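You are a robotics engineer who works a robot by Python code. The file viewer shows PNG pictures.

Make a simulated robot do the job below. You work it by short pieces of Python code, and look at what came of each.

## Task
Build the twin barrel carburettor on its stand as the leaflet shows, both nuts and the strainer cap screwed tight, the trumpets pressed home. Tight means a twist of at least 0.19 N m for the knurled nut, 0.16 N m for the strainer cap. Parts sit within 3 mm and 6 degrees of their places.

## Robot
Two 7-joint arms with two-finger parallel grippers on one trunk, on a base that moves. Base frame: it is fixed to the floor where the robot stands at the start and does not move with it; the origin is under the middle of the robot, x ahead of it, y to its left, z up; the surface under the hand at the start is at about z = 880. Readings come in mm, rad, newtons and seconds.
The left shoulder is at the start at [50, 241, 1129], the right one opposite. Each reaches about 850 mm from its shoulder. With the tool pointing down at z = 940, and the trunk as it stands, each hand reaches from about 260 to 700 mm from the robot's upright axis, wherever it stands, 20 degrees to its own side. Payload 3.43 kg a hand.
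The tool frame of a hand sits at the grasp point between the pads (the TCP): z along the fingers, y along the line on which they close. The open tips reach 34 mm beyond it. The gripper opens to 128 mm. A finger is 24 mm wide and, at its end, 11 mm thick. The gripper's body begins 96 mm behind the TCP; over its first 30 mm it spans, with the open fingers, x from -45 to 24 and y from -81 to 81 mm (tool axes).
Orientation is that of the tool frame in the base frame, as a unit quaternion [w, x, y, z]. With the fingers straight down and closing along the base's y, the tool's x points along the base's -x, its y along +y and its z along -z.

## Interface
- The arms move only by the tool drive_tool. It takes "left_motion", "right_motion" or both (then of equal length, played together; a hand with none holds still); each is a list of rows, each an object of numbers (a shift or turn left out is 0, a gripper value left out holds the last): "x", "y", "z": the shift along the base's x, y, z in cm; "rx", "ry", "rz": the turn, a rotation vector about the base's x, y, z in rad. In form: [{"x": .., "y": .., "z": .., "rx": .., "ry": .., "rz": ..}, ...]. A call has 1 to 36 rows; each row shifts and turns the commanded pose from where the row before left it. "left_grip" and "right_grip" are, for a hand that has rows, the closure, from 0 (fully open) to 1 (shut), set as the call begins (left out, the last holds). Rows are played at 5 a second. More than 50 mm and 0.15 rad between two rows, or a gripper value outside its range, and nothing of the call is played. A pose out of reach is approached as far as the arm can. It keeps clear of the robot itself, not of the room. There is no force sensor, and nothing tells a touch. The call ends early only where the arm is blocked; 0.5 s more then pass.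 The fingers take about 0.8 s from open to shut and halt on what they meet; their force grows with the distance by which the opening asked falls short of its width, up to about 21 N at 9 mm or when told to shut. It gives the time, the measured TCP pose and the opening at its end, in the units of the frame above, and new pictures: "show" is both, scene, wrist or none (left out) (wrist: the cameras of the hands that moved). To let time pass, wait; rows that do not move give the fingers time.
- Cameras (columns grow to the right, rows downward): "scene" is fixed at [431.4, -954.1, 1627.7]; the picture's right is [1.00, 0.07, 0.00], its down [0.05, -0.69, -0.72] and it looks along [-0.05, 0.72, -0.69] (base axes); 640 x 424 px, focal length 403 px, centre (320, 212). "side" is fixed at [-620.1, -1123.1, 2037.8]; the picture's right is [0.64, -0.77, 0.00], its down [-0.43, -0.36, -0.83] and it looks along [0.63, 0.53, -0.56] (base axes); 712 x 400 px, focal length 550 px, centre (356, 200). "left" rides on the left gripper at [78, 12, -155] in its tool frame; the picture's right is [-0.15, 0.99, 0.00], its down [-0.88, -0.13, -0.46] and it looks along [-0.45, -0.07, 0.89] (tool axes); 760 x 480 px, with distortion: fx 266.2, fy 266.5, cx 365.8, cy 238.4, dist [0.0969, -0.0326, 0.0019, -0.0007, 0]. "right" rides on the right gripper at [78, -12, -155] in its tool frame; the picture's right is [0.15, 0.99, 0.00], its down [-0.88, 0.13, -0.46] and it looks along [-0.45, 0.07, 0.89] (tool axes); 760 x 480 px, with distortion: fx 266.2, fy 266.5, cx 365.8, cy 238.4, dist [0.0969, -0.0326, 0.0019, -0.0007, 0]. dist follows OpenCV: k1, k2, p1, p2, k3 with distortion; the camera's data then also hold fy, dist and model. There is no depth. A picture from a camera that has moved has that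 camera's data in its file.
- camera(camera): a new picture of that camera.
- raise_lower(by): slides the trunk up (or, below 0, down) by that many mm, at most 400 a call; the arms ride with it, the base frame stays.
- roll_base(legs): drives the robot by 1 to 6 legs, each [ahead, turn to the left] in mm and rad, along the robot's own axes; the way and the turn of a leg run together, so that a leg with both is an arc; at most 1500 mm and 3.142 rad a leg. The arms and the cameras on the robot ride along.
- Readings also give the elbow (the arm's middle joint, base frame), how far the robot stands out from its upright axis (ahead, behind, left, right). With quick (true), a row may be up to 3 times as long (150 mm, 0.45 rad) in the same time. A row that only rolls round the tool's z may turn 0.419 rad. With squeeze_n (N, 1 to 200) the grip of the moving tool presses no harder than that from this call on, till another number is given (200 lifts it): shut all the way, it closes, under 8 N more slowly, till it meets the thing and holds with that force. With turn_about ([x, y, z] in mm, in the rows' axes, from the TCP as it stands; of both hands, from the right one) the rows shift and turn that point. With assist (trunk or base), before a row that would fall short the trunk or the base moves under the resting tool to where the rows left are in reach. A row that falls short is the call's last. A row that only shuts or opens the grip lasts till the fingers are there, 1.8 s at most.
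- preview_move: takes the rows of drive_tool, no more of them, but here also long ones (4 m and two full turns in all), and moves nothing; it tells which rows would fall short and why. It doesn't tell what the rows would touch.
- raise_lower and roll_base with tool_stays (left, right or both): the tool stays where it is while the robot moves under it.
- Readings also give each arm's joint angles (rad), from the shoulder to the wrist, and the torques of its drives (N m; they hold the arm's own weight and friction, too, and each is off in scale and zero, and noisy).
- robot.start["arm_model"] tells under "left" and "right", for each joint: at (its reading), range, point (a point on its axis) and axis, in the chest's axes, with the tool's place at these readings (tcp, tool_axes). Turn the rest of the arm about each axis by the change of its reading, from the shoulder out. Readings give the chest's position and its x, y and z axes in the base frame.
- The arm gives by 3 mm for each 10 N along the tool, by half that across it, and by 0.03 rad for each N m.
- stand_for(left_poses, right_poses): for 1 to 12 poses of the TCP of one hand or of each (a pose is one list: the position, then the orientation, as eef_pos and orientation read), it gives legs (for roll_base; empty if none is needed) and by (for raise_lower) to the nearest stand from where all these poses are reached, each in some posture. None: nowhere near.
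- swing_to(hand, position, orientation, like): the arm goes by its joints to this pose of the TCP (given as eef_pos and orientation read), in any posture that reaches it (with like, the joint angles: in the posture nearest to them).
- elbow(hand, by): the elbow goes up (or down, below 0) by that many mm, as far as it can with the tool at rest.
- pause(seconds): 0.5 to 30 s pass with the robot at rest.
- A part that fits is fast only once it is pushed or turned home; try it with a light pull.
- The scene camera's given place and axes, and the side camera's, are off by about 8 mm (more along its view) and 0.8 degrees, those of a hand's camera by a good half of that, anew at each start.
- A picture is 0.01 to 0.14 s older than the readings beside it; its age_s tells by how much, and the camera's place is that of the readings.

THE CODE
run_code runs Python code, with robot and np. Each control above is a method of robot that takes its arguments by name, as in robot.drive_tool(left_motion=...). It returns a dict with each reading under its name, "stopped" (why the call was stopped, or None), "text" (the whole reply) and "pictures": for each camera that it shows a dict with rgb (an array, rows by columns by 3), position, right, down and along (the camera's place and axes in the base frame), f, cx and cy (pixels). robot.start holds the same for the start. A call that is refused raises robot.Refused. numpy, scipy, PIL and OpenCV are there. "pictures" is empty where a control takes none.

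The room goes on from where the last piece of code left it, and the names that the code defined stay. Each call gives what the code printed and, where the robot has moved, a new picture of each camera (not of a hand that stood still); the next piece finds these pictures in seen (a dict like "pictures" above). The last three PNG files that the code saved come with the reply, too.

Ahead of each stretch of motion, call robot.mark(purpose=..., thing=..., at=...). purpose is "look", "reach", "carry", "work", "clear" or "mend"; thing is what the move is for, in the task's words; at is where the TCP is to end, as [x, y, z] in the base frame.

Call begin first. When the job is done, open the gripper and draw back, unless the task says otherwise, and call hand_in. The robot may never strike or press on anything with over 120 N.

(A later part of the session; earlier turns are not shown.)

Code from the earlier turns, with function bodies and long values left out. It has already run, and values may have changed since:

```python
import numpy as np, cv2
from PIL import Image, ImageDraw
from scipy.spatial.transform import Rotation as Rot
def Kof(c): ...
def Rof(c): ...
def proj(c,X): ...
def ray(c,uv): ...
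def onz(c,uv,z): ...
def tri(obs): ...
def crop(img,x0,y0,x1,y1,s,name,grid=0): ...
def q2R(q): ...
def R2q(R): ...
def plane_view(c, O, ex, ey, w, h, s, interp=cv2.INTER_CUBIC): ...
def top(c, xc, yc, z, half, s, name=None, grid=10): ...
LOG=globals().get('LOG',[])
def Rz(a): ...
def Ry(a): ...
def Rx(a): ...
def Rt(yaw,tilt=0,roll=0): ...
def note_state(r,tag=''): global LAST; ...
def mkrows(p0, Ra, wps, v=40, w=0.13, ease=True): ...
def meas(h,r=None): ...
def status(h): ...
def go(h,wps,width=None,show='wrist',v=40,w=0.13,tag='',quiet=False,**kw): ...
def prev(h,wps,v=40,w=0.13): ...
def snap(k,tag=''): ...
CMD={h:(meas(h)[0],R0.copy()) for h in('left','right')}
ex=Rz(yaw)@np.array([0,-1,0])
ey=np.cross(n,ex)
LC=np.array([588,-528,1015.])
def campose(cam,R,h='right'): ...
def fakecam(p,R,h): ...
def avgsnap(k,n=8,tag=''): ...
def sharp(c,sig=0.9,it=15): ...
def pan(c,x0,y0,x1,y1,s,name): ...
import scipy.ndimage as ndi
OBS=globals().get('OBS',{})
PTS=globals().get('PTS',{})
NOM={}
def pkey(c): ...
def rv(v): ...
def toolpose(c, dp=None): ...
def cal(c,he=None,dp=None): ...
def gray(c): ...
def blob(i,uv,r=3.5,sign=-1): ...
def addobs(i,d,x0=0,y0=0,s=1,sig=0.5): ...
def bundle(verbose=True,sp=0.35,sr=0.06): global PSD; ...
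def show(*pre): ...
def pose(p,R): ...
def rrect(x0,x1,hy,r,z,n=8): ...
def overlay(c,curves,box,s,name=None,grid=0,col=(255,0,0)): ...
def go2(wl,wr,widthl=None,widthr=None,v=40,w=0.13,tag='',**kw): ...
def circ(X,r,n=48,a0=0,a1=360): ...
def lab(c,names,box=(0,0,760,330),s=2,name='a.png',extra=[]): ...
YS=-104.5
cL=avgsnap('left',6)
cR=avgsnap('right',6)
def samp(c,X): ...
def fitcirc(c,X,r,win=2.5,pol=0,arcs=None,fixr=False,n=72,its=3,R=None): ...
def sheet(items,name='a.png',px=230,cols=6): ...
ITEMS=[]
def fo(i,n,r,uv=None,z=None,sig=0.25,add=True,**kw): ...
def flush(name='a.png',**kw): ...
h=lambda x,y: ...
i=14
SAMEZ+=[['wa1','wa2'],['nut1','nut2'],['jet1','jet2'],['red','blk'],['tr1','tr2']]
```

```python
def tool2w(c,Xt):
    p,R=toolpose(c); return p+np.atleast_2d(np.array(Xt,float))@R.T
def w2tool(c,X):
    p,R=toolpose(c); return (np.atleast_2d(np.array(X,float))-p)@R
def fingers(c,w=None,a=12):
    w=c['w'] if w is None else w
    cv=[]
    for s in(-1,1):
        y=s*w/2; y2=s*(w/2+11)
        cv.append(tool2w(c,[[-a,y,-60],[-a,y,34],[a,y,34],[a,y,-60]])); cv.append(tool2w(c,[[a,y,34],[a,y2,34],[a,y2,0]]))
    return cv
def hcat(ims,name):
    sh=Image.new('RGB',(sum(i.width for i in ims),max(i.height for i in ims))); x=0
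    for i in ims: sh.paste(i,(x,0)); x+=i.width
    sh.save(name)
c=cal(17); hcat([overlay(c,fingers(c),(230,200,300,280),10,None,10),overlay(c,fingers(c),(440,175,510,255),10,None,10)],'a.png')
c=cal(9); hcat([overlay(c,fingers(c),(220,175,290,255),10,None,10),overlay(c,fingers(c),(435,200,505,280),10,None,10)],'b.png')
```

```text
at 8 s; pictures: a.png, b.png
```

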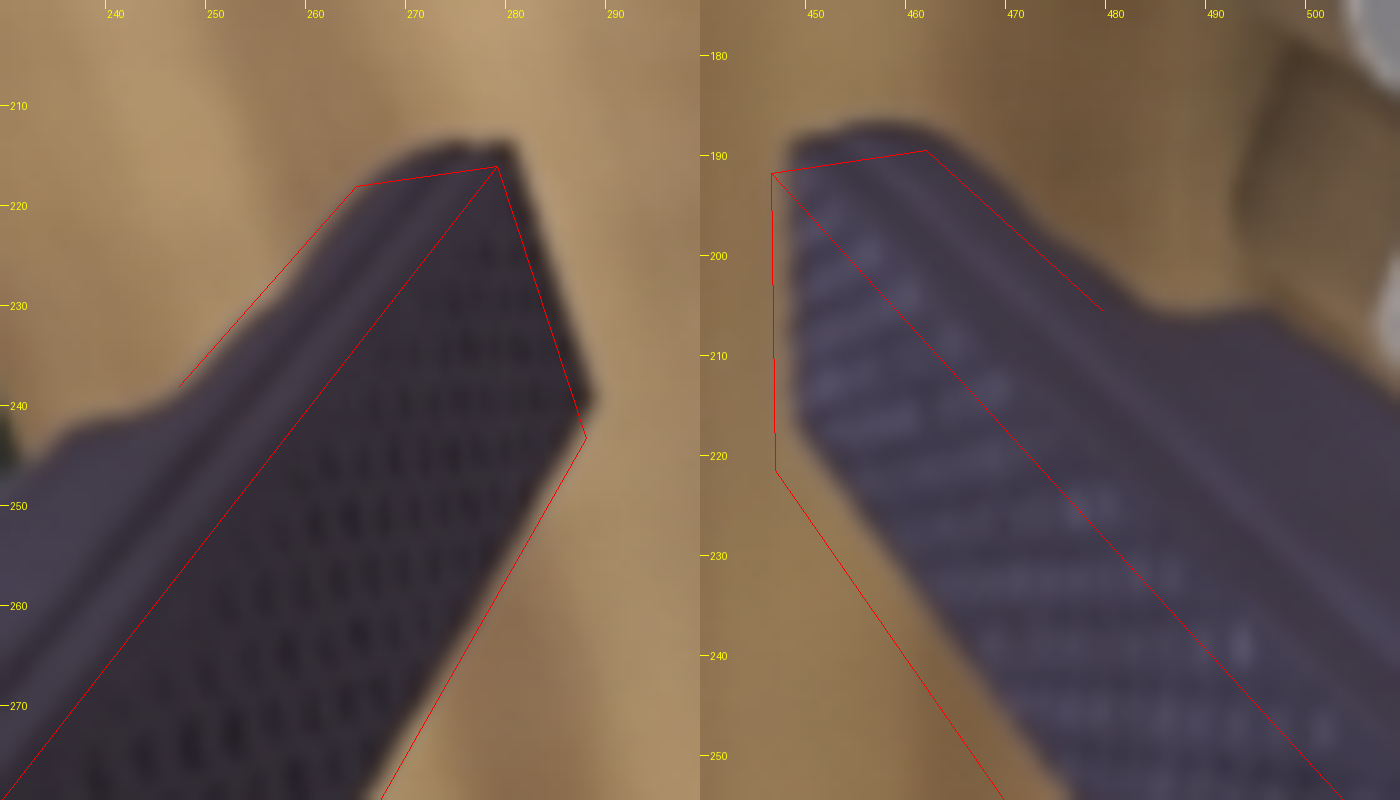

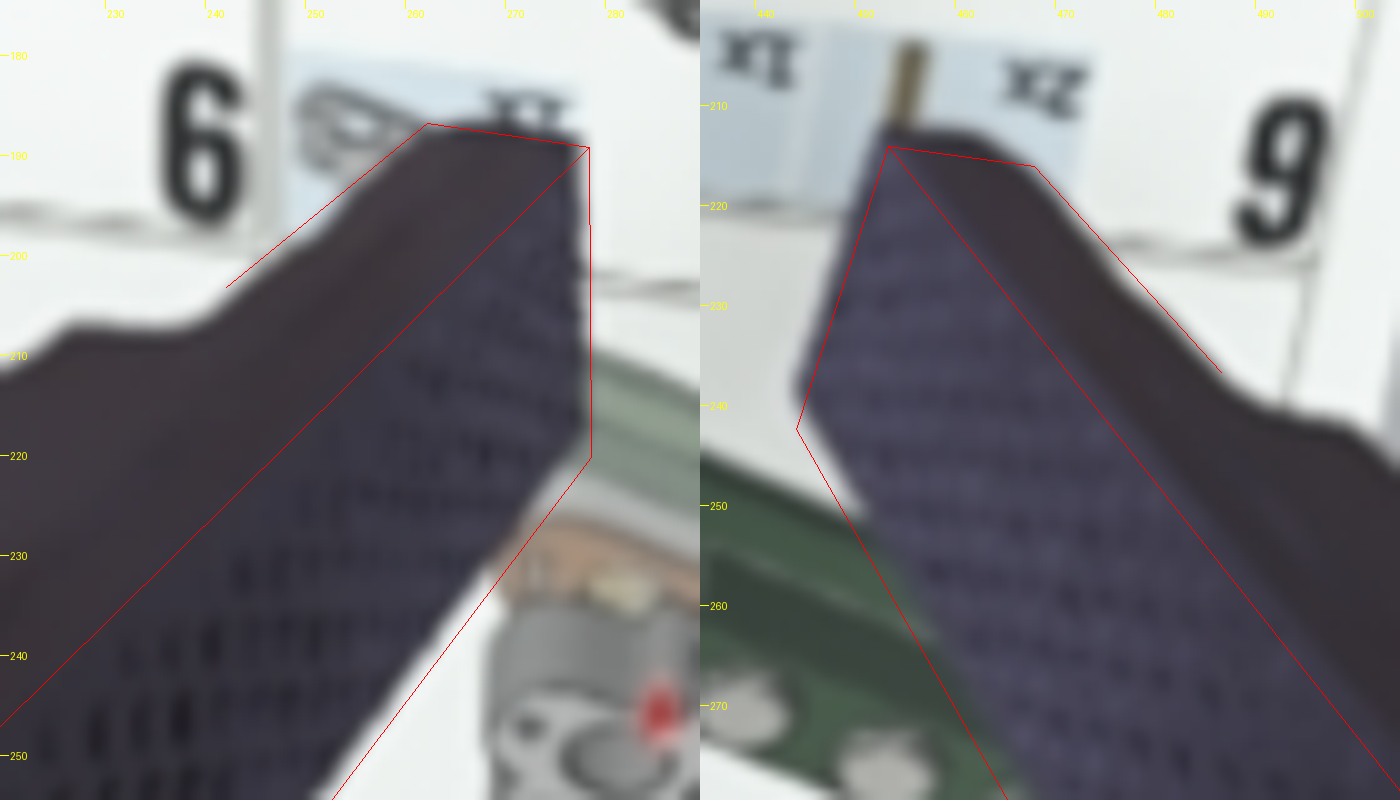

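```python
src=open('/workdir/ba.py').read()
src=src.replace("def bundle(","TOBS=globals().get('TOBS',[])\nPTS.setdefault('_fin',np.array([11.3,0,34.]))\ndef bundle(")
src=src.replace("    for n in names:\n        if n not in PTS:","    names=names+['_fin']\n    for n in names:\n        if n not in PTS:")
src=src.replace("        return np.concatenate(out)","""        F=X[-1]; out.append((F-[11.5,0,34])/[1,.3,.25])
        for (i,sx,sy,uv,sg) in TOBS:
            c=LOG[i]; k=ks.index(c['name']); he=x[6*k:6*k+6]
            M=NOM[c['name']][1]@rv(he[3:]).T; d=dict(c); d['position']=NOM[c['name']][0]+he[:3]; d['right'],d['down'],d['along']=M
            out.append((proj(d,[sx*F[0],sy*(c['w']/2+F[1]),F[2]])[0]-uv)/sg)
        return np.concatenate(out)""")
src=src.replace("    from scipy.optimize._numdiff","    Sp[r:,:12]=1; Sp[r:,len(x0)-3:]=1\n    from scipy.optimize._numdiff")
src=src.replace("        rw=res(x,True)","        print('fin',PTS['_fin'],f[len(f)-2*len(TOBS):])\n        rw=res(x,True)")
open('/workdir/ba.py','w').write(src); exec(src)
TOBS[:]=[(17,1,-1,(280.9,213.2),.4),(17,-1,-1,(289.4,239.3),.4),(17,1,1,(448.2,188.3),.4),(17,-1,1,(448.8,216.3),.4),
 (9,1,-1,(277.2,187.8),.4),(9,-1,-1,(278.2,217.5),.4),(9,1,1,(452.7,211.9),.4),(9,-1,1,(443.9,238.5),.4)]
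bundle(); show('S_','P_','T_','tb','wa')
ims=[]
for i in(9,13,18,4):
    ims.append(Image.fromarray(plane_view(cal(i),LC-ex*220-ey*170,ex,ey,440,340,1.7)))
hcat(ims[:2],'a.png'); hcat(ims[2:],'b.png')
```

```text
chi2 109.9 dof 224
left [-0.63  3.01 -7.25 -0.09  0.39  0.39] sd [0.48 0.35 0.74 0.07 0.08 0.07]
right [-2.03 -1.11  1.26 -0.65 -0.04  0.12] sd [0.54 0.4  0.65 0.09 0.11 0.08]
scene [ 5.84 -8.92  5.13 -0.23 -0.03 -1.2 ] sd [2.81 1.89 2.7  0.12 0.18 0.09]
side [ 6.81  2.06  4.23  0.38 -0.61  0.08] sd [4.44 3.57 6.36 0.15 0.19 0.11]
fin [11.47  0.72 34.05] [-0.24 -0.   -0.49 -0.38  0.04  0.46 -0.68  1.23  1.54  0.55 -0.26 -0.02 -0.66 -0.05 -0.08  0.57]
4 right n 20 rms 0.19 [-0.03 -0.14 -0.12  0.02 -0.01  0.03] []
5 left n 19 rms 0.30 [-0.31 -0.14  0.31 -0.02 -0.   -0.03] []
10 scene n 35 rms 0.35  []
11 side n 29 rms 0.30  []
14 left n 18 rms 0.12 [-0.23  0.18 -0.17  0.01  0.06  0.02] []
17 left n 19 rms 0.21 [ 0.65 -0.37 -0.22 -0.04 -0.03  0.02] []
18 right n 13 rms 0.14 [-0.09  0.48  0.19  0.03  0.   -0.03] []
P_l [415.87 -14.11 924.69] [0.35 0.36 0.82]
P_r [403.74 -60.56 924.69] [0.32 0.33 0.82]
S_fl [458.29  28.78 889.8 ] [0.41 0.4  0.86]
S_fr [ 419.7  -118.25  889.8 ] [0.34 0.35 0.85]
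S_nl [400.28  44.1  889.79] [0.38 0.39 0.85]
S_nr [ 361.6 -103.   889.8] [0.33 0.35 0.85]
T_fl [ 469.75 -227.48  905.41] [0.4  0.34 0.87]
T_fr [ 408.03 -462.08  905.41] [0.49 0.66 0.87]
T_nl [ 264.54 -173.46  905.42] [0.33 0.36 0.87]
T_nr [ 203.52 -407.32  905.4 ] [0.6  0.7  0.88]
tb0_bL [620.63  69.68 899.45] [0.7  0.51 1.29]
tb0_bR [573.32  78.59 899.45] [0.59 0.48 1.29]
tb0_tL [654.8   63.44 975.66] [1.   0.82 1.37]
tb0_tR [540.1   84.82 975.66] [0.81 0.8  1.37]
wa1 [ 358.9  -280.26  906.67] [0.37 0.37 1.46]
wa2 [ 414.54 -312.89  906.67] [0.48 0.44 1.46]
at 8 s; pictures: a.png, b.png
```

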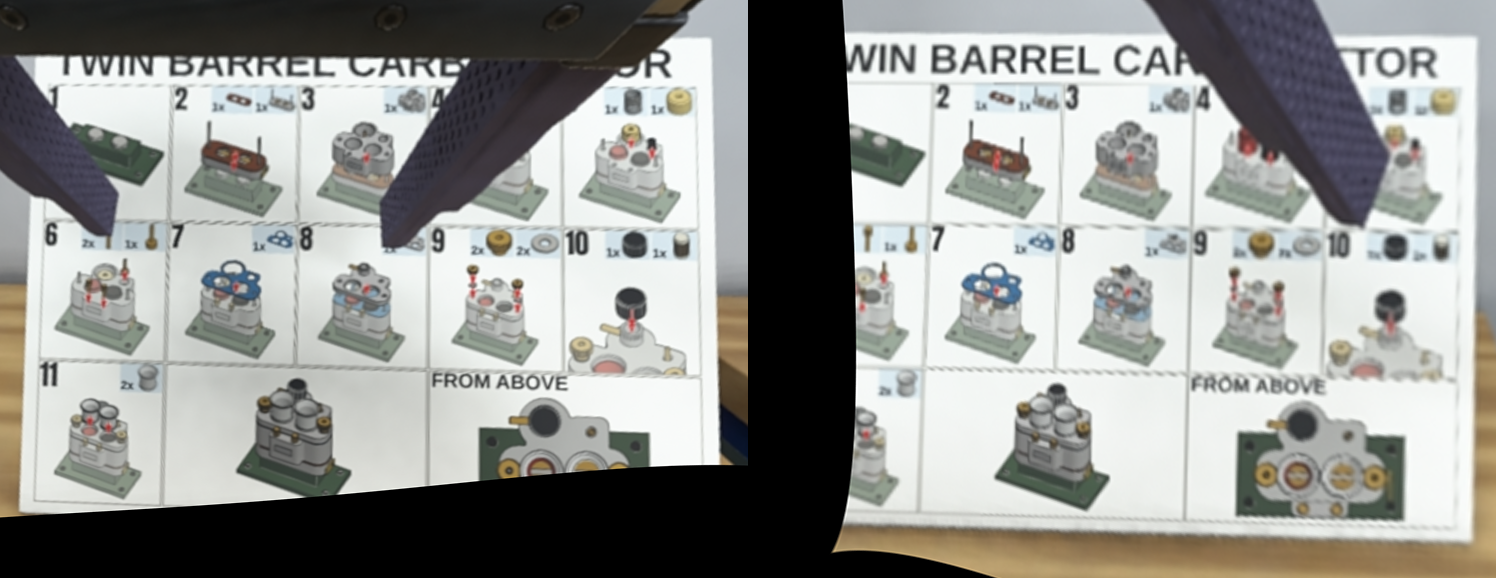

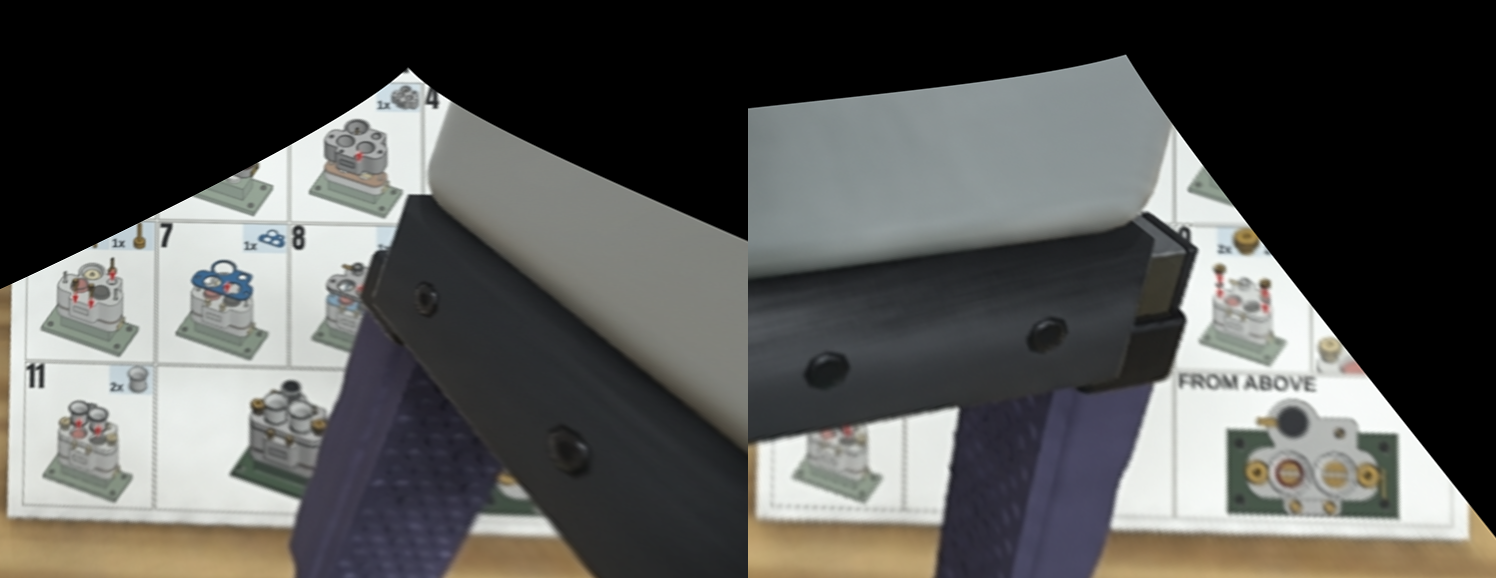

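```python
def match_patch(ca,cb,X,e1,e2,half=12,search=14,s=3):
    A=plane_view({**ca,'rgb':ca.get('f32',ca['rgb']).astype(np.float32)},X-half*(e1+e2),e1,e2,2*half,2*half,s)
    B=plane_view({**cb,'rgb':cb.get('f32',cb['rgb']).astype(np.float32)},X-(half+search)*(e1+e2),e1,e2,2*(half+search),2*(half+search),s)
    A=cv2.GaussianBlur(A.mean(2),(0,0),1.5); B=cv2.GaussianBlur(B.mean(2),(0,0),1.5)
    m=cv2.matchTemplate(B,A,cv2.TM_CCOEFF_NORMED); j,i_=np.unravel_index(m.argmax(),m.shape)
    if not(0<j<m.shape[0]-1 and 0<i_<m.shape[1]-1): return None,0
    di=.5*(m[j,i_-1]-m[j,i_+1])/(m[j,i_-1]-2*m[j,i_]+m[j,i_+1]); dj=.5*(m[j-1,i_]-m[j+1,i_])/(m[j-1,i_]-2*m[j,i_]+m[j+1,i_])
    return proj(cb,X+e1*((i_+di)/s-search)+e2*((j+dj)/s-search))[0],m.max()
O=LC-ex*220-ey*170
F={'n2':(182,105),'n3':(308,105),'n7':(180,242),'n8':(308,244),'n9':(442,244),'n11':(52,378),'p11':(95,420),'p7':(232,285),'p3':(365,145),'p6':(100,290),'p8':(365,290),'p9':(497,300),'pf':(298,410),'fr':(465,386),'ab':(545,388),'cap':(550,425),'w9':(497,243),'p10':(632,305),'i7':(280,243),'i11':(147,382),'p2':(235,160)}
pl=(LC.copy(),n_:=np.cross(ex,ey)); e1,e2=ex,ey
for rep in range(2):
    for k in [k for k in OBS if k[1].startswith('L_')]: del OBS[k]
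    for nme,(u,v) in F.items():
        if rep==0: X=O+ex*u/1.7+ey*v/1.7; globals().setdefault('Luv',{})[nme]=proj(cal(9),X)[0]
        d=ray(cal(9),Luv[nme])[0]; p=cal(9)['position']; X=p+d*((pl[0]-p)@pl[1])/(d@pl[1])
        got=[]
        for i in(13,18,4,5):
            c=cal(i); uv0=proj(c,X)[0]
            if not(10<uv0[0]<750 and 10<uv0[1]<470): continue
            uv,sc=match_patch(cal(9),c,X,e1,e2,search=14 if rep==0 else 4)
            if sc>0.88: OBS[(i,'L_'+nme)]=(uv,0.25); got.append((i,round(float(sc),2)))
        if got: OBS[(9,'L_'+nme)]=(Luv[nme],0.25)
        if rep: print(nme,got)
    bundle(2 if rep else 0)
    Q=np.array([PTS[n] for n in PTS if n.startswith('L_') and (9,n) in OBS]); u_,s_,vt=np.linalg.svd(Q-Q.mean(0)); nn=vt[2]*np.sign(vt[2]@n_)
    pl=(Q.mean(0),nn); e1=ex-nn*(ex@nn); e1/=np.linalg.norm(e1); e2=np.cross(nn,e1); print(pl,(Q-Q.mean(0))@nn)
show('S_','P_','T_','tb','wa')
```

```text
(array([ 606.41, -502.88, 1010.01]), array([ 0.84, -0.22, -0.5 ])) [ 0.02  0.08  0.18  0.01  0.08 -0.29 -0.2  -0.11  0.21  0.36 -0.13 -0.41 -0.21  0.02  0.13 -0.02  0.15  0.28  0.08  0.05 -0.26]
n2 [(13, 0.99), (5, 0.96)]
n3 [(13, 0.99)]
n7 [(13, 0.99), (18, 0.99), (5, 0.93)]
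n8 [(13, 0.98), (18, 0.99), (5, 0.95)]
n9 [(13, 0.98)]
n11 [(18, 1.0)]
p11 [(18, 0.98), (5, 0.9)]
p7 [(13, 0.98), (18, 0.99), (5, 0.94)]
p3 [(13, 0.98), (18, 0.99)]
p6 [(18, 0.99)]
p8 [(13, 0.97), (5, 0.94)]
p9 [(13, 0.96), (4, 0.98)]
pf [(13, 0.99), (18, 0.99), (5, 0.92)]
fr [(13, 0.94), (4, 0.93)]
ab [(13, 0.93), (4, 0.94)]
cap [(13, 0.99), (4, 1.0)]
w9 [(13, 0.98)]
p10 [(13, 0.99)]
i7 [(13, 0.96), (18, 0.97), (5, 0.93)]
i11 [(13, 0.99), (18, 0.99), (5, 0.95)]
p2 [(13, 0.99), (5, 0.99)]
chi2 122.2 dof 287
left [-0.08  3.18 -7.95 -0.07  0.31  0.41] sd [0.38 0.3  0.54 0.06 0.07 0.06]
right [-1.78 -1.61  0.9  -0.78 -0.07  0.13] sd [0.34 0.25 0.42 0.05 0.08 0.05]
scene [ 4.62 -8.29  5.53 -0.21 -0.1  -1.22] sd [2.67 1.59 2.62 0.12 0.18 0.07]
side [ 6.81  2.66  2.58  0.41 -0.66  0.08] sd [4.33 3.36 6.26 0.15 0.19 0.1 ]
fin [11.51  0.89 34.01] [-0.06 -0.04 -0.29 -0.51 -0.29  0.43 -1.    1.12  1.5   0.72 -0.28  0.25 -0.41 -0.19  0.14  0.45]
4 right n 24 rms 0.18 [ 0.09 -0.18 -0.09 -0.01 -0.02  0.01] []
5 left n 29 rms 0.23 [-0.3  -0.07  0.28 -0.04 -0.02 -0.03] []
9 right n 21 rms 0.06 [-0.04 -0.16 -0.46 -0.01  0.02  0.01] []
10 scene n 35 rms 0.35  []
11 side n 29 rms 0.30  []
13 right n 18 rms 0.05 [ 0.08  0.19  0.28  0.03 -0.04  0.03] []
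14 left n 18 rms 0.12 [-0.26  0.19 -0.11  0.03  0.06  0.02] []
17 left n 19 rms 0.20 [ 0.67 -0.46 -0.08 -0.04 -0.04  0.02] []
18 right n 23 rms 0.10 [-0.26  0.5   0.17  0.04  0.02 -0.03] []
(array([ 606.33, -502.84, 1010.03]), array([ 0.84, -0.22, -0.5 ])) [ 0.01  0.05  0.12  0.07  0.14 -0.29 -0.03 -0.17  0.17  0.21 -0.09 -0.31 -0.15  0.08  0.05 -0.14  0.11  0.1   0.04  0.17 -0.12]
P_l [415.96 -14.12 925.68] [0.33 0.33 0.6 ]
P_r [403.81 -60.6  925.68] [0.31 0.3  0.59]
S_fl [458.39  28.74 890.96] [0.38 0.35 0.6 ]
S_fr [ 419.73 -118.27  890.95] [0.33 0.32 0.6 ]
S_nl [400.41  44.06 890.94] [0.34 0.34 0.6 ]
S_nr [ 361.67 -103.01  890.95] [0.32 0.32 0.6 ]
T_fl [ 469.62 -227.47  906.49] [0.35 0.29 0.58]
T_fr [ 407.86 -461.58  906.48] [0.41 0.48 0.59]
T_nl [ 264.67 -173.41  906.49] [0.31 0.35 0.58]
T_nr [ 203.59 -407.12  906.48] [0.56 0.67 0.59]
tb0_bL [620.42  69.61 901.03] [0.63 0.42 1.05]
tb0_bR [573.21  78.51 901.03] [0.53 0.4  1.05]
tb0_tL [654.64  63.48 976.87] [0.95 0.76 1.23]
tb0_tR [540.11  84.85 976.87] [0.78 0.76 1.23]
wa1 [ 358.89 -280.11  907.59] [0.35 0.34 1.31]
wa2 [ 414.45 -312.7   907.59] [0.45 0.39 1.31]
at 8 s; pictures: none, as the robot has not moved
```

```python
tb=(PTS['tb0_bL']+PTS['tb0_bR'])/2; d=PTS['tb0_tL']-PTS['tb0_tR']; a_tb=np.degrees(np.arctan2(d[1],d[0])); print(tb,a_tb)
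CMD['left']=(meas('left')[0],CMD['left'][1])
go('left',[([560,58,1040],Rt(-170)),([tb[0],tb[1],1000],Rt(a_tb-180))],width=84,v=35,w=0.14,show=None)
cL=avgsnap('left',6); print(cL['id'])
lab(cL['id'],[n for n in PTS if n[0] not in '_L'],name='a.png')
```

```text
[596.81  74.06 901.03] -10.567433478890154
left t 11.2 pos [597.2  70.6 999.3] err [ 0.39 -3.46 -0.7 ] roterr(deg) [-0.22  0.14 -0.1 ] w 83.6 stopped None
   q [1.646, 0.909, -1.599, 1.527, 1.62, -1.604, -2.276] tau [15.33, -0.65, 6.7, -0.55, -0.25, 0.14, -0.05] chest [-0.2, -0.3, 1208.8]
   pics [] rows 12
19
at 11 s; pictures: scene, left, side, a.png
```

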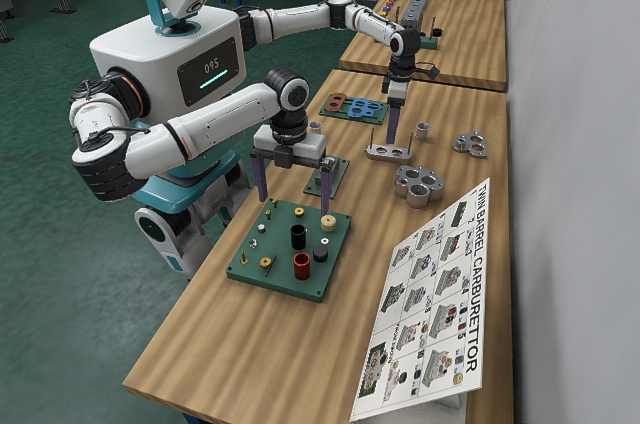

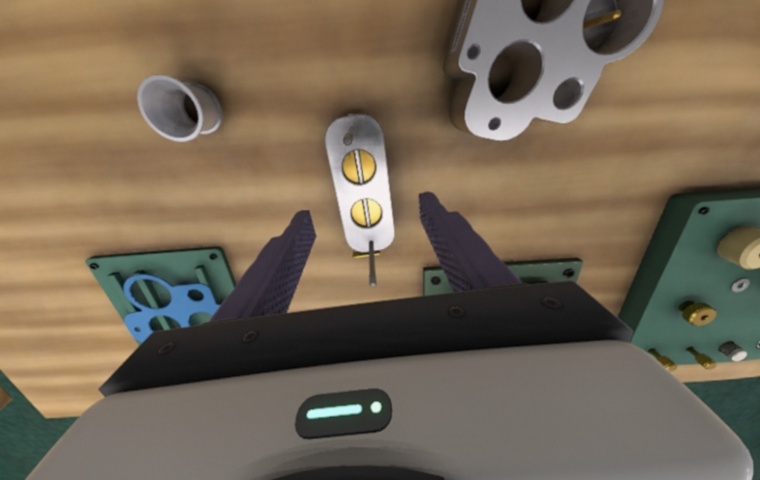

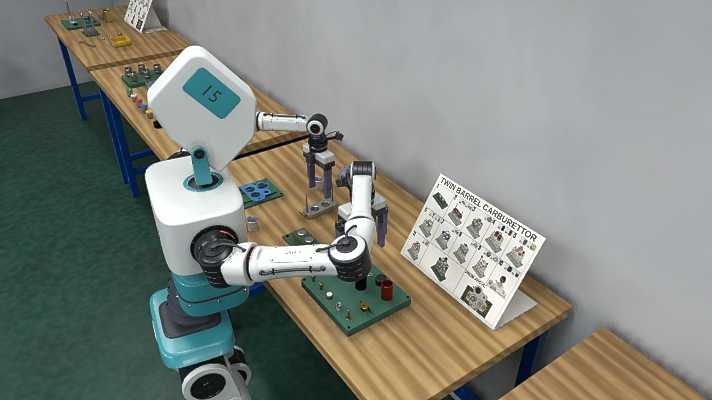

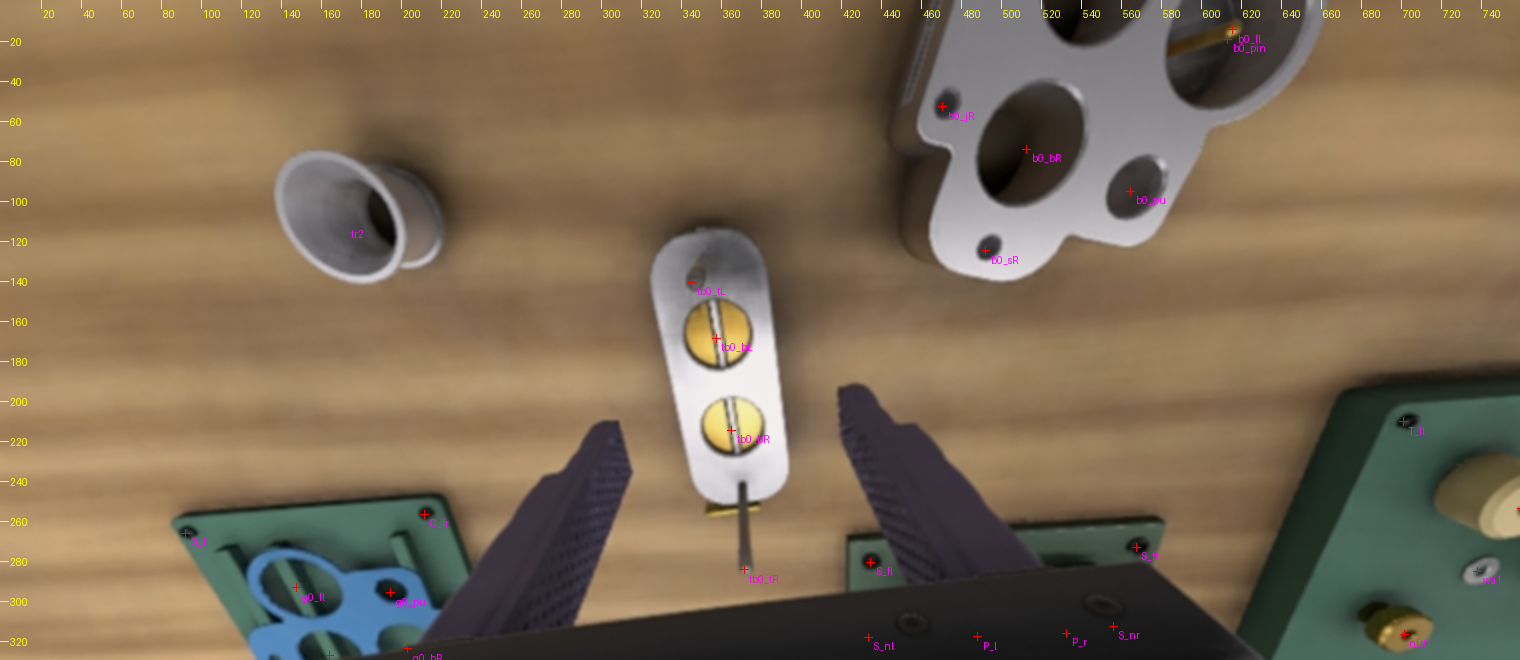

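```python
for i in(4,5,8,9,13,14,17,18,19):
    c=LOG[i]; R_=Rof(c).T@NOM[c['name']][1]; print(i,c['tp'],c['position']-R_@NOM[c['name']][0]-c['tp'],np.degrees(Rot.from_matrix(R_@q2R(c['tq']).T).as_rotvec()),c['age_s'])
print(NOM)
c=seen['left']; print(c['position'],LOG[19]['position'])
# kinematic model
AM=robot.start['arm_model']
def fk(h,q,r=None):
    r=r or LAST; m=AM[h]; T=np.eye(4)
    for j in range(7):
        a=np.array(m['axis'][j]); a/=np.linalg.norm(a); p=np.array(m['point'][j]); Rj=Rot.from_rotvec(a*(q[j]-m['at'][j])).as_matrix()
        Tj=np.eye(4); Tj[:3,:3]=Rj; Tj[:3,3]=p-Rj@p; T=T@Tj
    p=T[:3,:3]@np.array(m['tcp'])+T[:3,3]; R=T[:3,:3]@np.array(m['tool_axes']).T
    C=np.array(r['chest axes']).T
    return np.array(r['chest position'])+C@p, C@R
print(fk('left',LAST['left_joint angles'])[0],LAST['left_eef_pos'],fk('right',LAST['right_joint angles'])[0],LAST['right_eef_pos'])
```

```text
4 [ 366.  -243.8 1114. ] [0. 0. 0.] [0. 0. 0.] 0.04
5 [ 342.   148.  1204.2] [ 0. -0.  0.] [ 0. -0.  0.] 0.044
8 [ 563.4 -441.1 1092.1] [ 0.22  0.59 -0.84] [ 0.03 -0.07  0.06] 0.046
9 [ 563.4 -441.1 1092.1] [ 0.22  0.59 -0.84] [ 0.03 -0.07  0.06] 0.046
13 [ 324.3 -638.5 1170.9] [2.4  0.7  0.25] [-0.02 -0.01  0.02] 0.034
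14 [ 373.1  -10.9 1283.9] [ 0.05  2.26 -0.18] [0.21 0.12 0.  ] 0.038
17 [ 454.3    8.3 1083.9] [ 2.77 -3.13 -0.16] [-0.04 -0.06 -0.04] 0.023
18 [ 347.7 -332.6 1075. ] [-0.33 -0.43 -0.32] [-0.1   0.08  0.1 ] 0.053
19 [597.2  70.6 999.3] [-2.02 -2.19  0.36] [-0.02 -0.06 -0.13] 0.03
{'right': (array([  77.8,  -11.4, -155.6]), array([[ 0.15,  0.99,  0.  ],
       [-0.88,  0.13, -0.46],
       [-0.45,  0.07,  0.89]])), 'left': (array([  78.01,    9.7 , -154.64]), array([[-0.15,  0.99,  0.  ],
       [-0.88, -0.13, -0.46],
       [-0.45, -0.07,  0.89]]))}
[ 670.2   44.9 1154.3] [ 670.2   44.9 1154.3]
[596.    70.47 998.53] [597.2, 70.6, 999.3] [ 346.77 -333.27 1074.71] [347.5, -332.8, 1075.0]
at 11 s; pictures: none, as the robot has not moved
```

```python
print(fk('left',LOG[17]['q'])[0],LOG[17]['tp'])
i=19
fo(i,'tb0_bL',16,h(718,333),pol=1); fo(i,'tb0_bR',16,h(733,425),pol=1); fo(i,'tr2',22.7,h(340,216),pol=-1)
fo(i,'b0_bR',18.1,pol=1,win=3.5); fo(i,'b0_pu',9.2,pol=1,win=3.5); fo(i,'b0_sR',3.5,h(989,247),pol=1); fo(i,'b0_jR',3.4,h(948,103),pol=1)
for n in('S_fl','S_fr'): fo(i,n,5.4,pol=1)
for n in('T_fl','G_fr','G_fl'): fo(i,n,3.6,pol=1)
fo(i,'g0_pu',9,win=3); fo(i,'wa1',8.8,pol=-1,win=3); fo(i,'g0_fl',21.6,win=3)
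flush(cols=5)
addobs(19,dict(tb0_tR=(745,570),tb0_tL=(694,281)),0,0,2,sig=1)
bundle(2,sp=0.6); show('S_','P_','T_','tb','b0','tr','g0','sp')
c=cal(19); hcat([overlay(c,fingers(c),(260,195,330,275),10,None,10),overlay(c,fingers(c),(405,175,475,255),10,None,10)],'b.png')
```

```text
[ 454.94    6.43 1083.89] [ 454.3    8.3 1083.9]
chi2 128.1 dof 321
left [-0.36  3.08 -7.22 -0.06  0.3   0.42] sd [0.36 0.25 0.56 0.04 0.07 0.06]
right [-1.93 -1.45  1.39 -0.76 -0.09  0.12] sd [0.36 0.26 0.51 0.06 0.08 0.06]
scene [ 4.52 -7.32  5.71 -0.27 -0.12 -1.22] sd [2.38 1.5  2.51 0.1  0.15 0.08]
side [ 6.76  4.15  2.8   0.33 -0.69  0.08] sd [4.2  3.3  5.89 0.14 0.17 0.09]
fin [11.47  0.7  33.97] [-0.01 -0.14 -0.21 -0.59  0.15  0.21 -0.57  0.95  1.37  0.58 -0.41  0.06 -0.64 -0.21 -0.09  0.38]
4 right n 24 rms 0.17 [ 0.06 -0.44 -0.18 -0.01 -0.04  0.  ] []
5 left n 29 rms 0.23 [-0.47 -0.32  0.48 -0.04 -0.01 -0.02] []
9 right n 21 rms 0.05 [-0.25 -0.24 -0.7  -0.02  0.01  0.02] []
10 scene n 35 rms 0.41  []
11 side n 29 rms 0.34  []
13 right n 18 rms 0.04 [ 0.01  0.49  0.34  0.02 -0.01  0.03] []
14 left n 18 rms 0.12 [-0.42  0.32 -0.04  0.01  0.04  0.03] []
17 left n 19 rms 0.21 [ 1.27 -0.74 -0.01  0.   -0.02 -0.02] []
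18 right n 23 rms 0.10 [-0.11  0.63  0.29  0.03 -0.   -0.04] []
19 left n 17 rms 0.18 [-0.11  0.31 -0.21 -0.02  0.03  0.02] []
P_l [416.24 -14.46 925.24] [0.36 0.36 0.67]
P_r [404.06 -60.92 925.24] [0.34 0.34 0.67]
S_fl [458.77  28.38 890.34] [0.36 0.35 0.67]
S_fr [ 420.04 -118.51  890.34] [0.34 0.33 0.66]
S_nl [400.7   43.71 890.34] [0.36 0.36 0.66]
S_nr [ 361.93 -103.33  890.35] [0.35 0.37 0.66]
T_fl [ 469.67 -227.67  906.4 ] [0.36 0.33 0.63]
T_fr [ 408.05 -461.6   906.38] [0.49 0.55 0.64]
T_nl [ 264.99 -173.66  906.38] [0.37 0.42 0.64]
T_nr [ 203.91 -407.2   906.37] [0.61 0.75 0.64]
b0_bL [690.24 -89.79 924.8 ] [0.52 0.53 0.71]
b0_bR [649.33 -64.19 924.79] [0.41 0.41 0.71]
b0_fl [ 660.1  -131.06  924.8 ] [0.52 0.58 0.71]
b0_jL [703.58 -56.83 924.8 ] [0.52 0.51 0.71]
b0_jR [672.94 -38.15 924.82] [0.42 0.41 0.71]
b0_pin [ 657.99 -131.56  922.15] [1.98 3.19 3.06]
b0_pu [621.7  -98.93 924.8 ] [0.39 0.42 0.71]
b0_sL [ 719.28 -107.63  924.8 ] [0.56 0.57 0.71]
b0_sR [620.36 -46.91 924.8 ] [0.39 0.39 0.71]
g0_bL [512.73 369.55 895.7 ] [0.72 0.82 0.89]
g0_bR [500.49 323.01 895.69] [0.69 0.75 0.89]
g0_fl [561.08 351.77 895.7 ] [0.65 0.91 0.89]
g0_pu [541.79 306.61 895.68] [0.56 0.69 0.88]
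sp0_bL [430.54 401.54 897.17] [0.76 1.19 1.7 ]
sp0_bR [418.42 354.79 897.17] [0.71 1.05 1.7 ]
tb0_bL [621.08  68.93 899.64] [0.42 0.4  0.74]
tb0_bR [573.94  77.91 899.62] [0.4  0.39 0.74]
tb0_tL [654.5   62.92 976.86] [0.61 0.6  0.94]
tb0_tR [540.24  84.48 976.86] [0.65 0.64 0.94]
tr1 [361.85 176.64 922.52] [0.41 0.45 0.77]
tr2 [713.14 188.91 922.51] [0.56 0.65 0.78]
at 11 s; pictures: a.png, b.png
```

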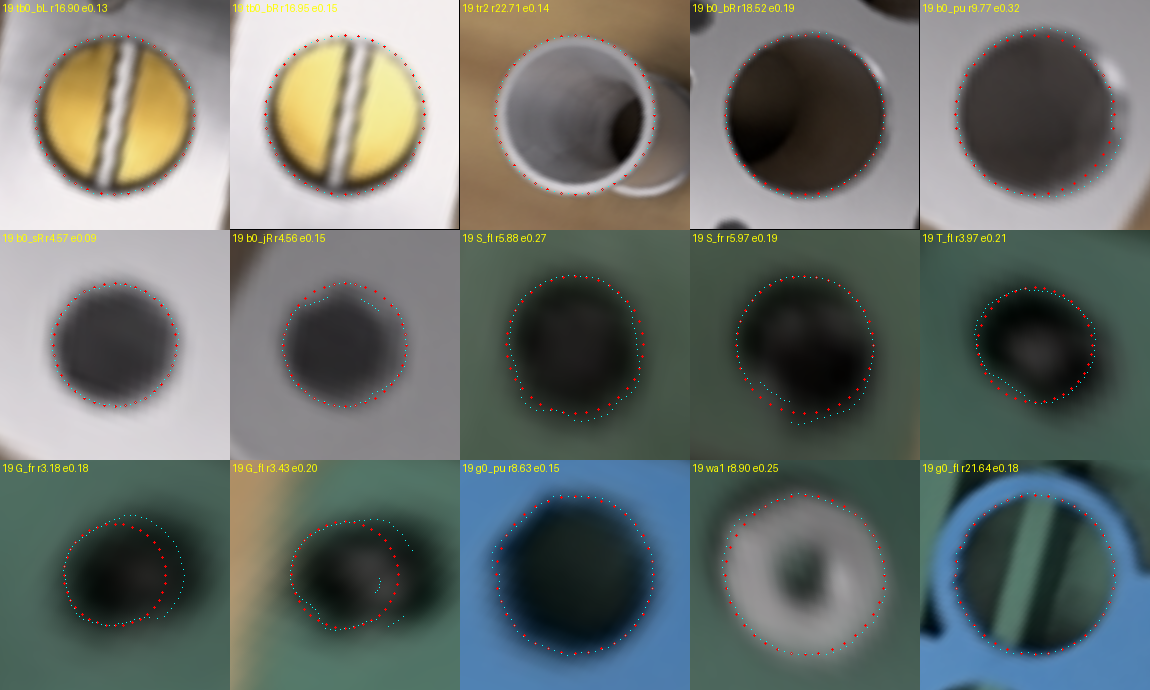

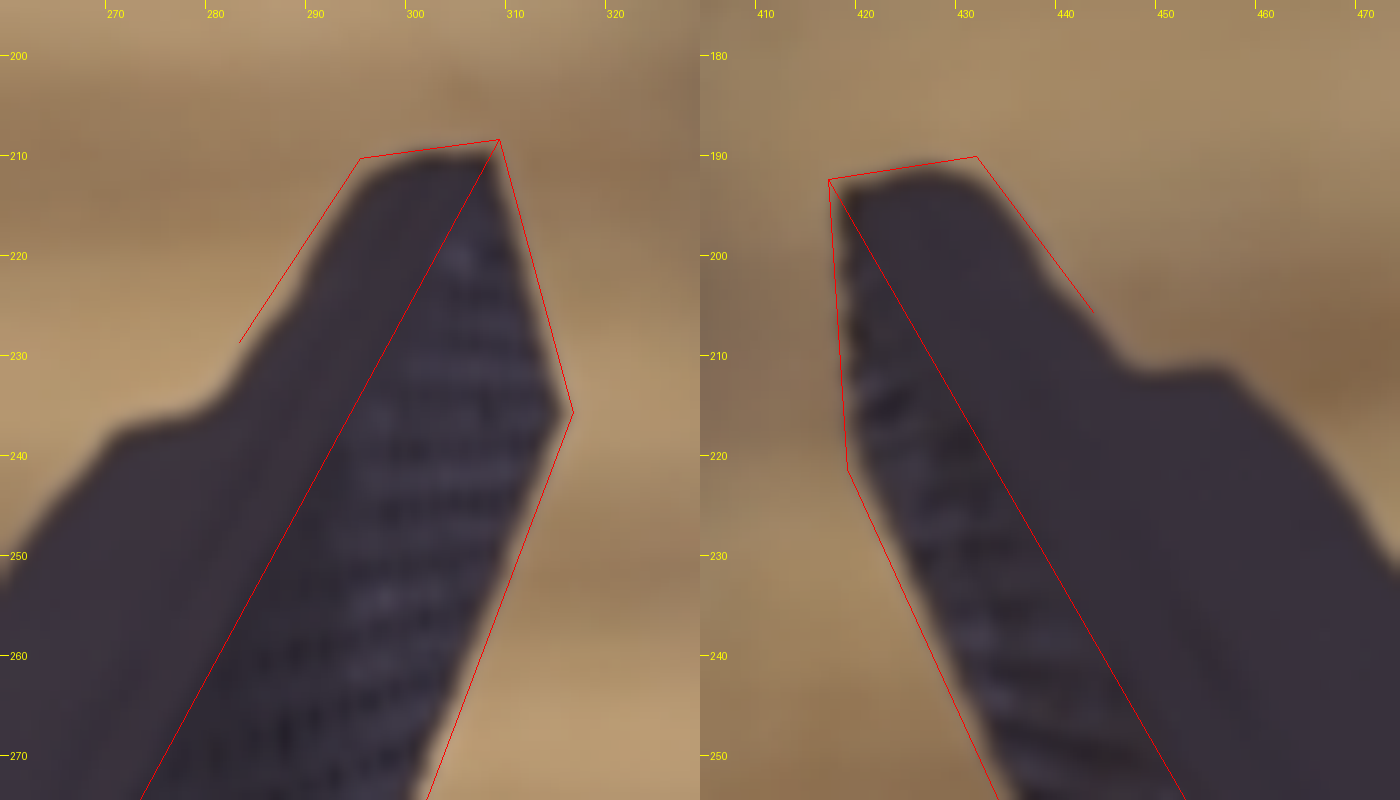

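```python
def sync(h,i=None):
    if i is None: CMD[h]=meas(h)
    else: CMD[h]=toolpose(LOG[i])
def grip(h,width,**kw):
    r=robot.drive_tool(**{h+'_motion':[dict(x=0.)],h+'_grip':float(np.clip(1-width/128,0,1))},**kw); note_state(r); status(h); return r
TOBS+=[(19,1,-1,(308.7,209.7),.4),(19,-1,-1,(315.8,236.0),.4),(19,1,1,(418.2,193.2),.4),(19,-1,1,(420,220.7),.4)]
bundle(0,sp=0.7)
sync('left',19)
tb=(PTS['tb0_bL']+PTS['tb0_bR'])/2; d=PTS['tb0_tL']-PTS['tb0_tR']; a_tb=np.degrees(np.arctan2(d[1],d[0])); print(tb,a_tb,PTS['_fin'])
go('left',[([tb[0],tb[1],940],Rt(a_tb-180)),([tb[0],tb[1],920],None,12)],v=30,show=None)
grip('left',0)
cL=avgsnap('left',6); print(cL['id'])
lab(cL['id'],[n for n in PTS if n[0] not in '_L'],name='a.png')
```

```text
[597.62  73.37 899.44] -10.699272419892516 [11.46  0.66 33.96]
left t 12.5 pos [596.6  74.6 922.3] err [-1.02  1.23  2.3 ] roterr(deg) [ 0.08 -0.35  0.14] w 83.6 stopped None
   q [1.522, 0.913, -1.662, 1.525, 1.541, -1.436, -2.272] tau [15.38, -0.25, 6.68, -0.94, -0.05, -0.01, -0.08] chest [0.3, -0.6, 1210.4]
   pics [] rows 4
left t 13.7 pos [596.7  74.5 922.4] err [-0.92  1.13  2.4 ] roterr(deg) [-0.03 -0.34  0.14] w 54.2 stopped None
   q [1.522, 0.913, -1.662, 1.525, 1.541, -1.436, -2.274] tau [14.88, -0.28, 6.5, -0.59, -0.12, 0.13, -0.11] chest [0.3, -0.6, 1210.4]
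20
at 14 s; pictures: scene, left, side, a.png
```

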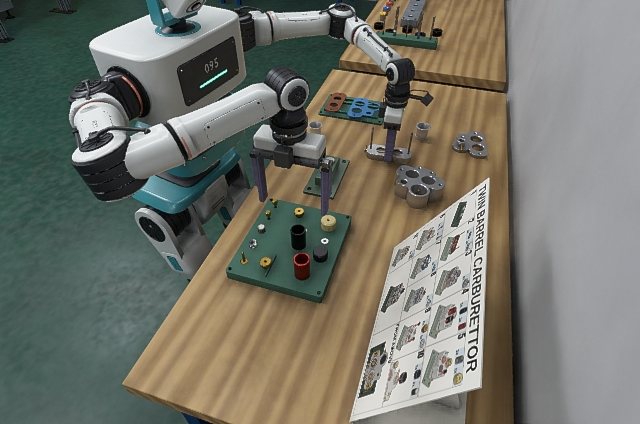

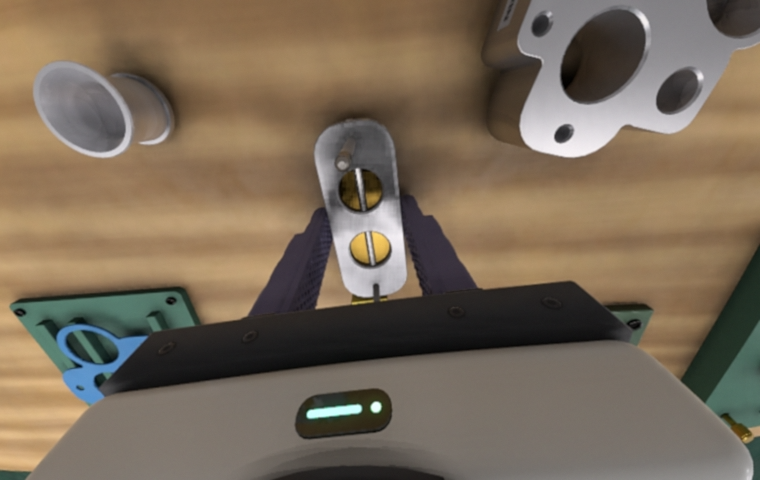

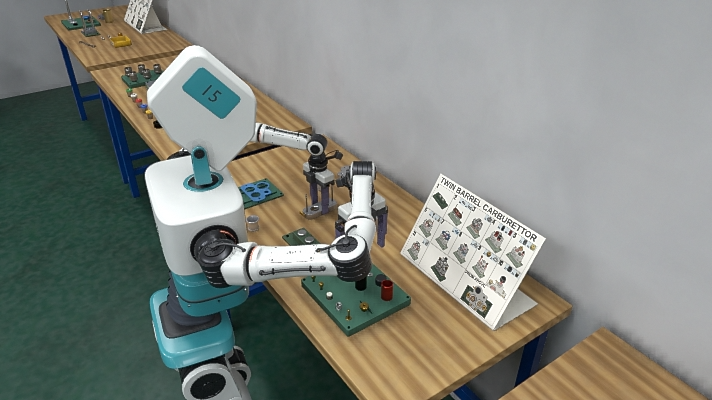

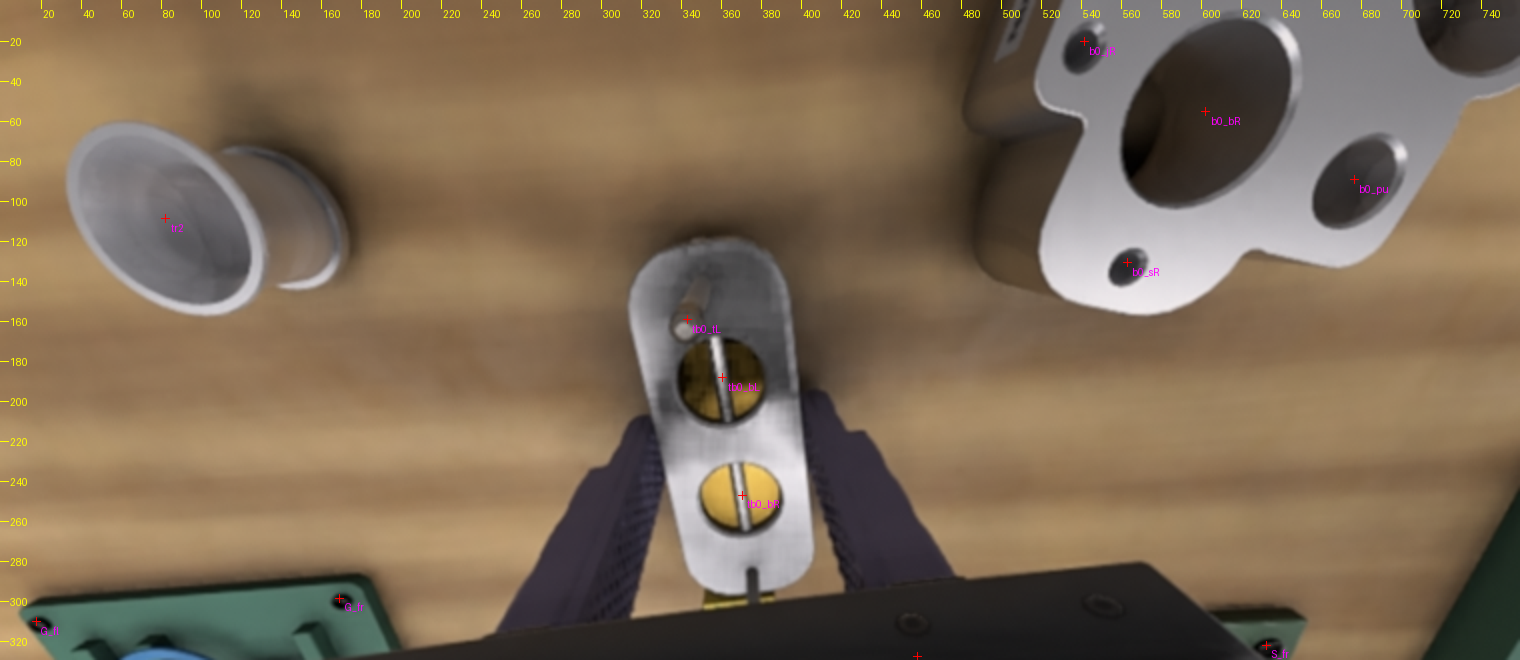

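```python
i=20
fo(i,'tr2',22.7,pol=-1); fo(i,'b0_bR',18.4,pol=1); fo(i,'b0_pu',9.6,pol=1); fo(i,'b0_sR',4.4,pol=1); fo(i,'b0_jR',4.4,pol=1); fo(i,'G_fr',3.5,h(342,601),pol=1,sig=.5)
bundle(1,sp=0.7,sr=0.08)
A,_=fo(i,'tb0_bL',16.5,add=False,pol=1); B,_=fo(i,'tb0_bR',16.5,add=False,pol=1); flush(cols=4)
tL=onz(cal(20),h(683,330),PTS['tb0_tL'][2])[0]
print(A,B,PTS['tb0_bL'],PTS['tb0_bR'],np.linalg.norm(A-B))
HT=w2tool(LOG[20],[A,B,tL]); print(HT)
show('P_','S_')
```

```text
chi2 154.3 dof 341
left [-0.23  3.2  -7.01 -0.04  0.28  0.43] sd [0.36 0.24 0.57 0.05 0.07 0.06]
right [-1.97 -1.43  1.38 -0.75 -0.08  0.12] sd [0.39 0.29 0.53 0.07 0.09 0.06]
scene [ 4.27 -6.8   5.31 -0.27 -0.13 -1.21] sd [2.4  1.53 2.53 0.11 0.15 0.08]
side [ 7.46  4.53  1.9   0.34 -0.7   0.1 ] sd [4.22 3.33 5.9  0.14 0.17 0.1 ]
fin [11.46  0.68 33.97] [-0.15  0.35 -0.32 -0.14  0.15  0.64 -0.55  1.35  1.38  0.56 -0.4  -0.   -0.73 -0.22 -0.17  0.34  0.08 -0.82  0.03 -1.17  0.18 -0.09  0.21  0.43]
10 scene n 35 rms 0.41  []
11 side n 29 rms 0.34  []
13 right n 18 rms 0.04 [ 0.03  0.58  0.34  0.03 -0.01  0.04] []
14 left n 18 rms 0.12 [-0.42  0.33 -0.03  0.02  0.06  0.05] []
17 left n 19 rms 0.21 [ 1.13 -0.82  0.06  0.    0.    0.01] []
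18 right n 23 rms 0.10 [-0.24  0.73  0.36  0.03  0.   -0.04] []
19 left n 17 rms 0.36 [-0.51  0.41 -0.03 -0.04  0.03  0.05] [('b0_jR', 1.3)]
20 left n 6 rms 0.35 [ 0.87 -0.32 -0.34  0.02  0.   -0.05] []
[620.07  69.25 899.75] [573.17  78.93 899.74] [620.73  68.95 899.75] [573.62  77.9  899.74] 47.887524795469716
[[ 22.88   0.7   22.45]
 [-25.    -0.21  22.16]
 [ 57.73  -0.19 -54.5 ]]
P_l [416.09 -14.43 925.37] [0.37 0.37 0.68]
P_r [403.91 -60.88 925.37] [0.35 0.36 0.68]
S_fl [458.55  28.38 890.52] [0.37 0.35 0.67]
S_fr [ 419.87 -118.45  890.53] [0.35 0.35 0.67]
S_nl [400.53  43.69 890.52] [0.38 0.38 0.67]
S_nr [ 361.8  -103.28  890.54] [0.37 0.39 0.67]
at 14 s; pictures: a.png
```

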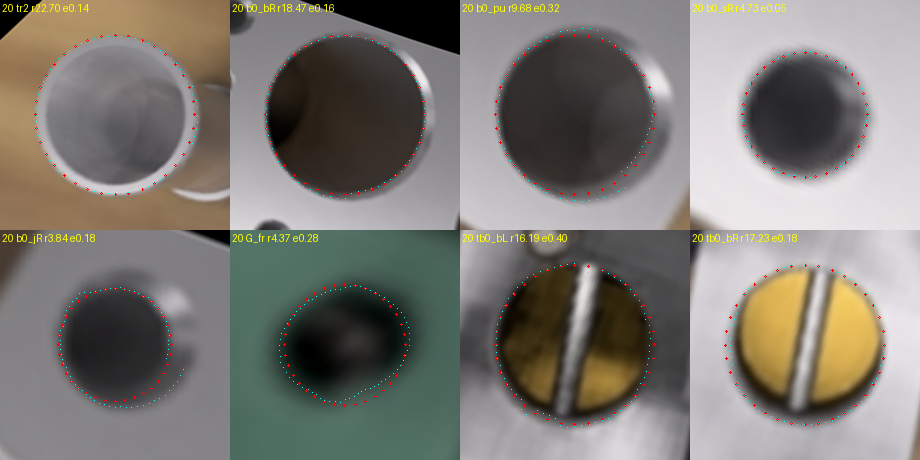

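```python
YS=-104.75
SC=(PTS['P_l']+PTS['P_r']+ (PTS['S_fl']+PTS['S_fr']+PTS['S_nl']+PTS['S_nr'])/2)/4; print(SC)
sync('left',20)
Rs=Rt(YS)
tgt=np.array([SC[0],SC[1],0])-Rs@np.array([-0.7,0.1,0])
robot.mark(purpose='carry',thing='throttle body',at=[tgt[0],tgt[1],961])
p=CMD['left'][0]
go('left',[([p[0],p[1],945],None,15),([p[0]-15,p[1]-5,990],Rt(-183),30),([tgt[0]+12,tgt[1]+6,990],Rs,30),([tgt[0],tgt[1],974],Rs,12)],w=0.13,show=None)
cL=avgsnap('left',6); print(cL['id'])
lab(cL['id'],[n for n in PTS if n[0] in 'SPT' or n[:2] in('b0',)],name='a.png',extra=[x[None] for x in tool2w(cL,HT)])
```

```text
[410.09 -37.54 907.95]
left t 17.6 pos [409.5 -39.4 972.2] err [-0.68 -2.57 -1.8 ] roterr(deg) [ 0.13  0.39 -0.2 ] w 54.2 stopped None
   q [1.639, 0.698, -1.656, 2.039, 1.604, -1.51, -0.059] tau [14.98, -0.44, 7.66, -1.08, -0.12, 0.02, -0.13] chest [-0.1, -0.4, 1211.2]
   pics [] rows 17
21
at 18 s; pictures: scene, left, side, a.png
```

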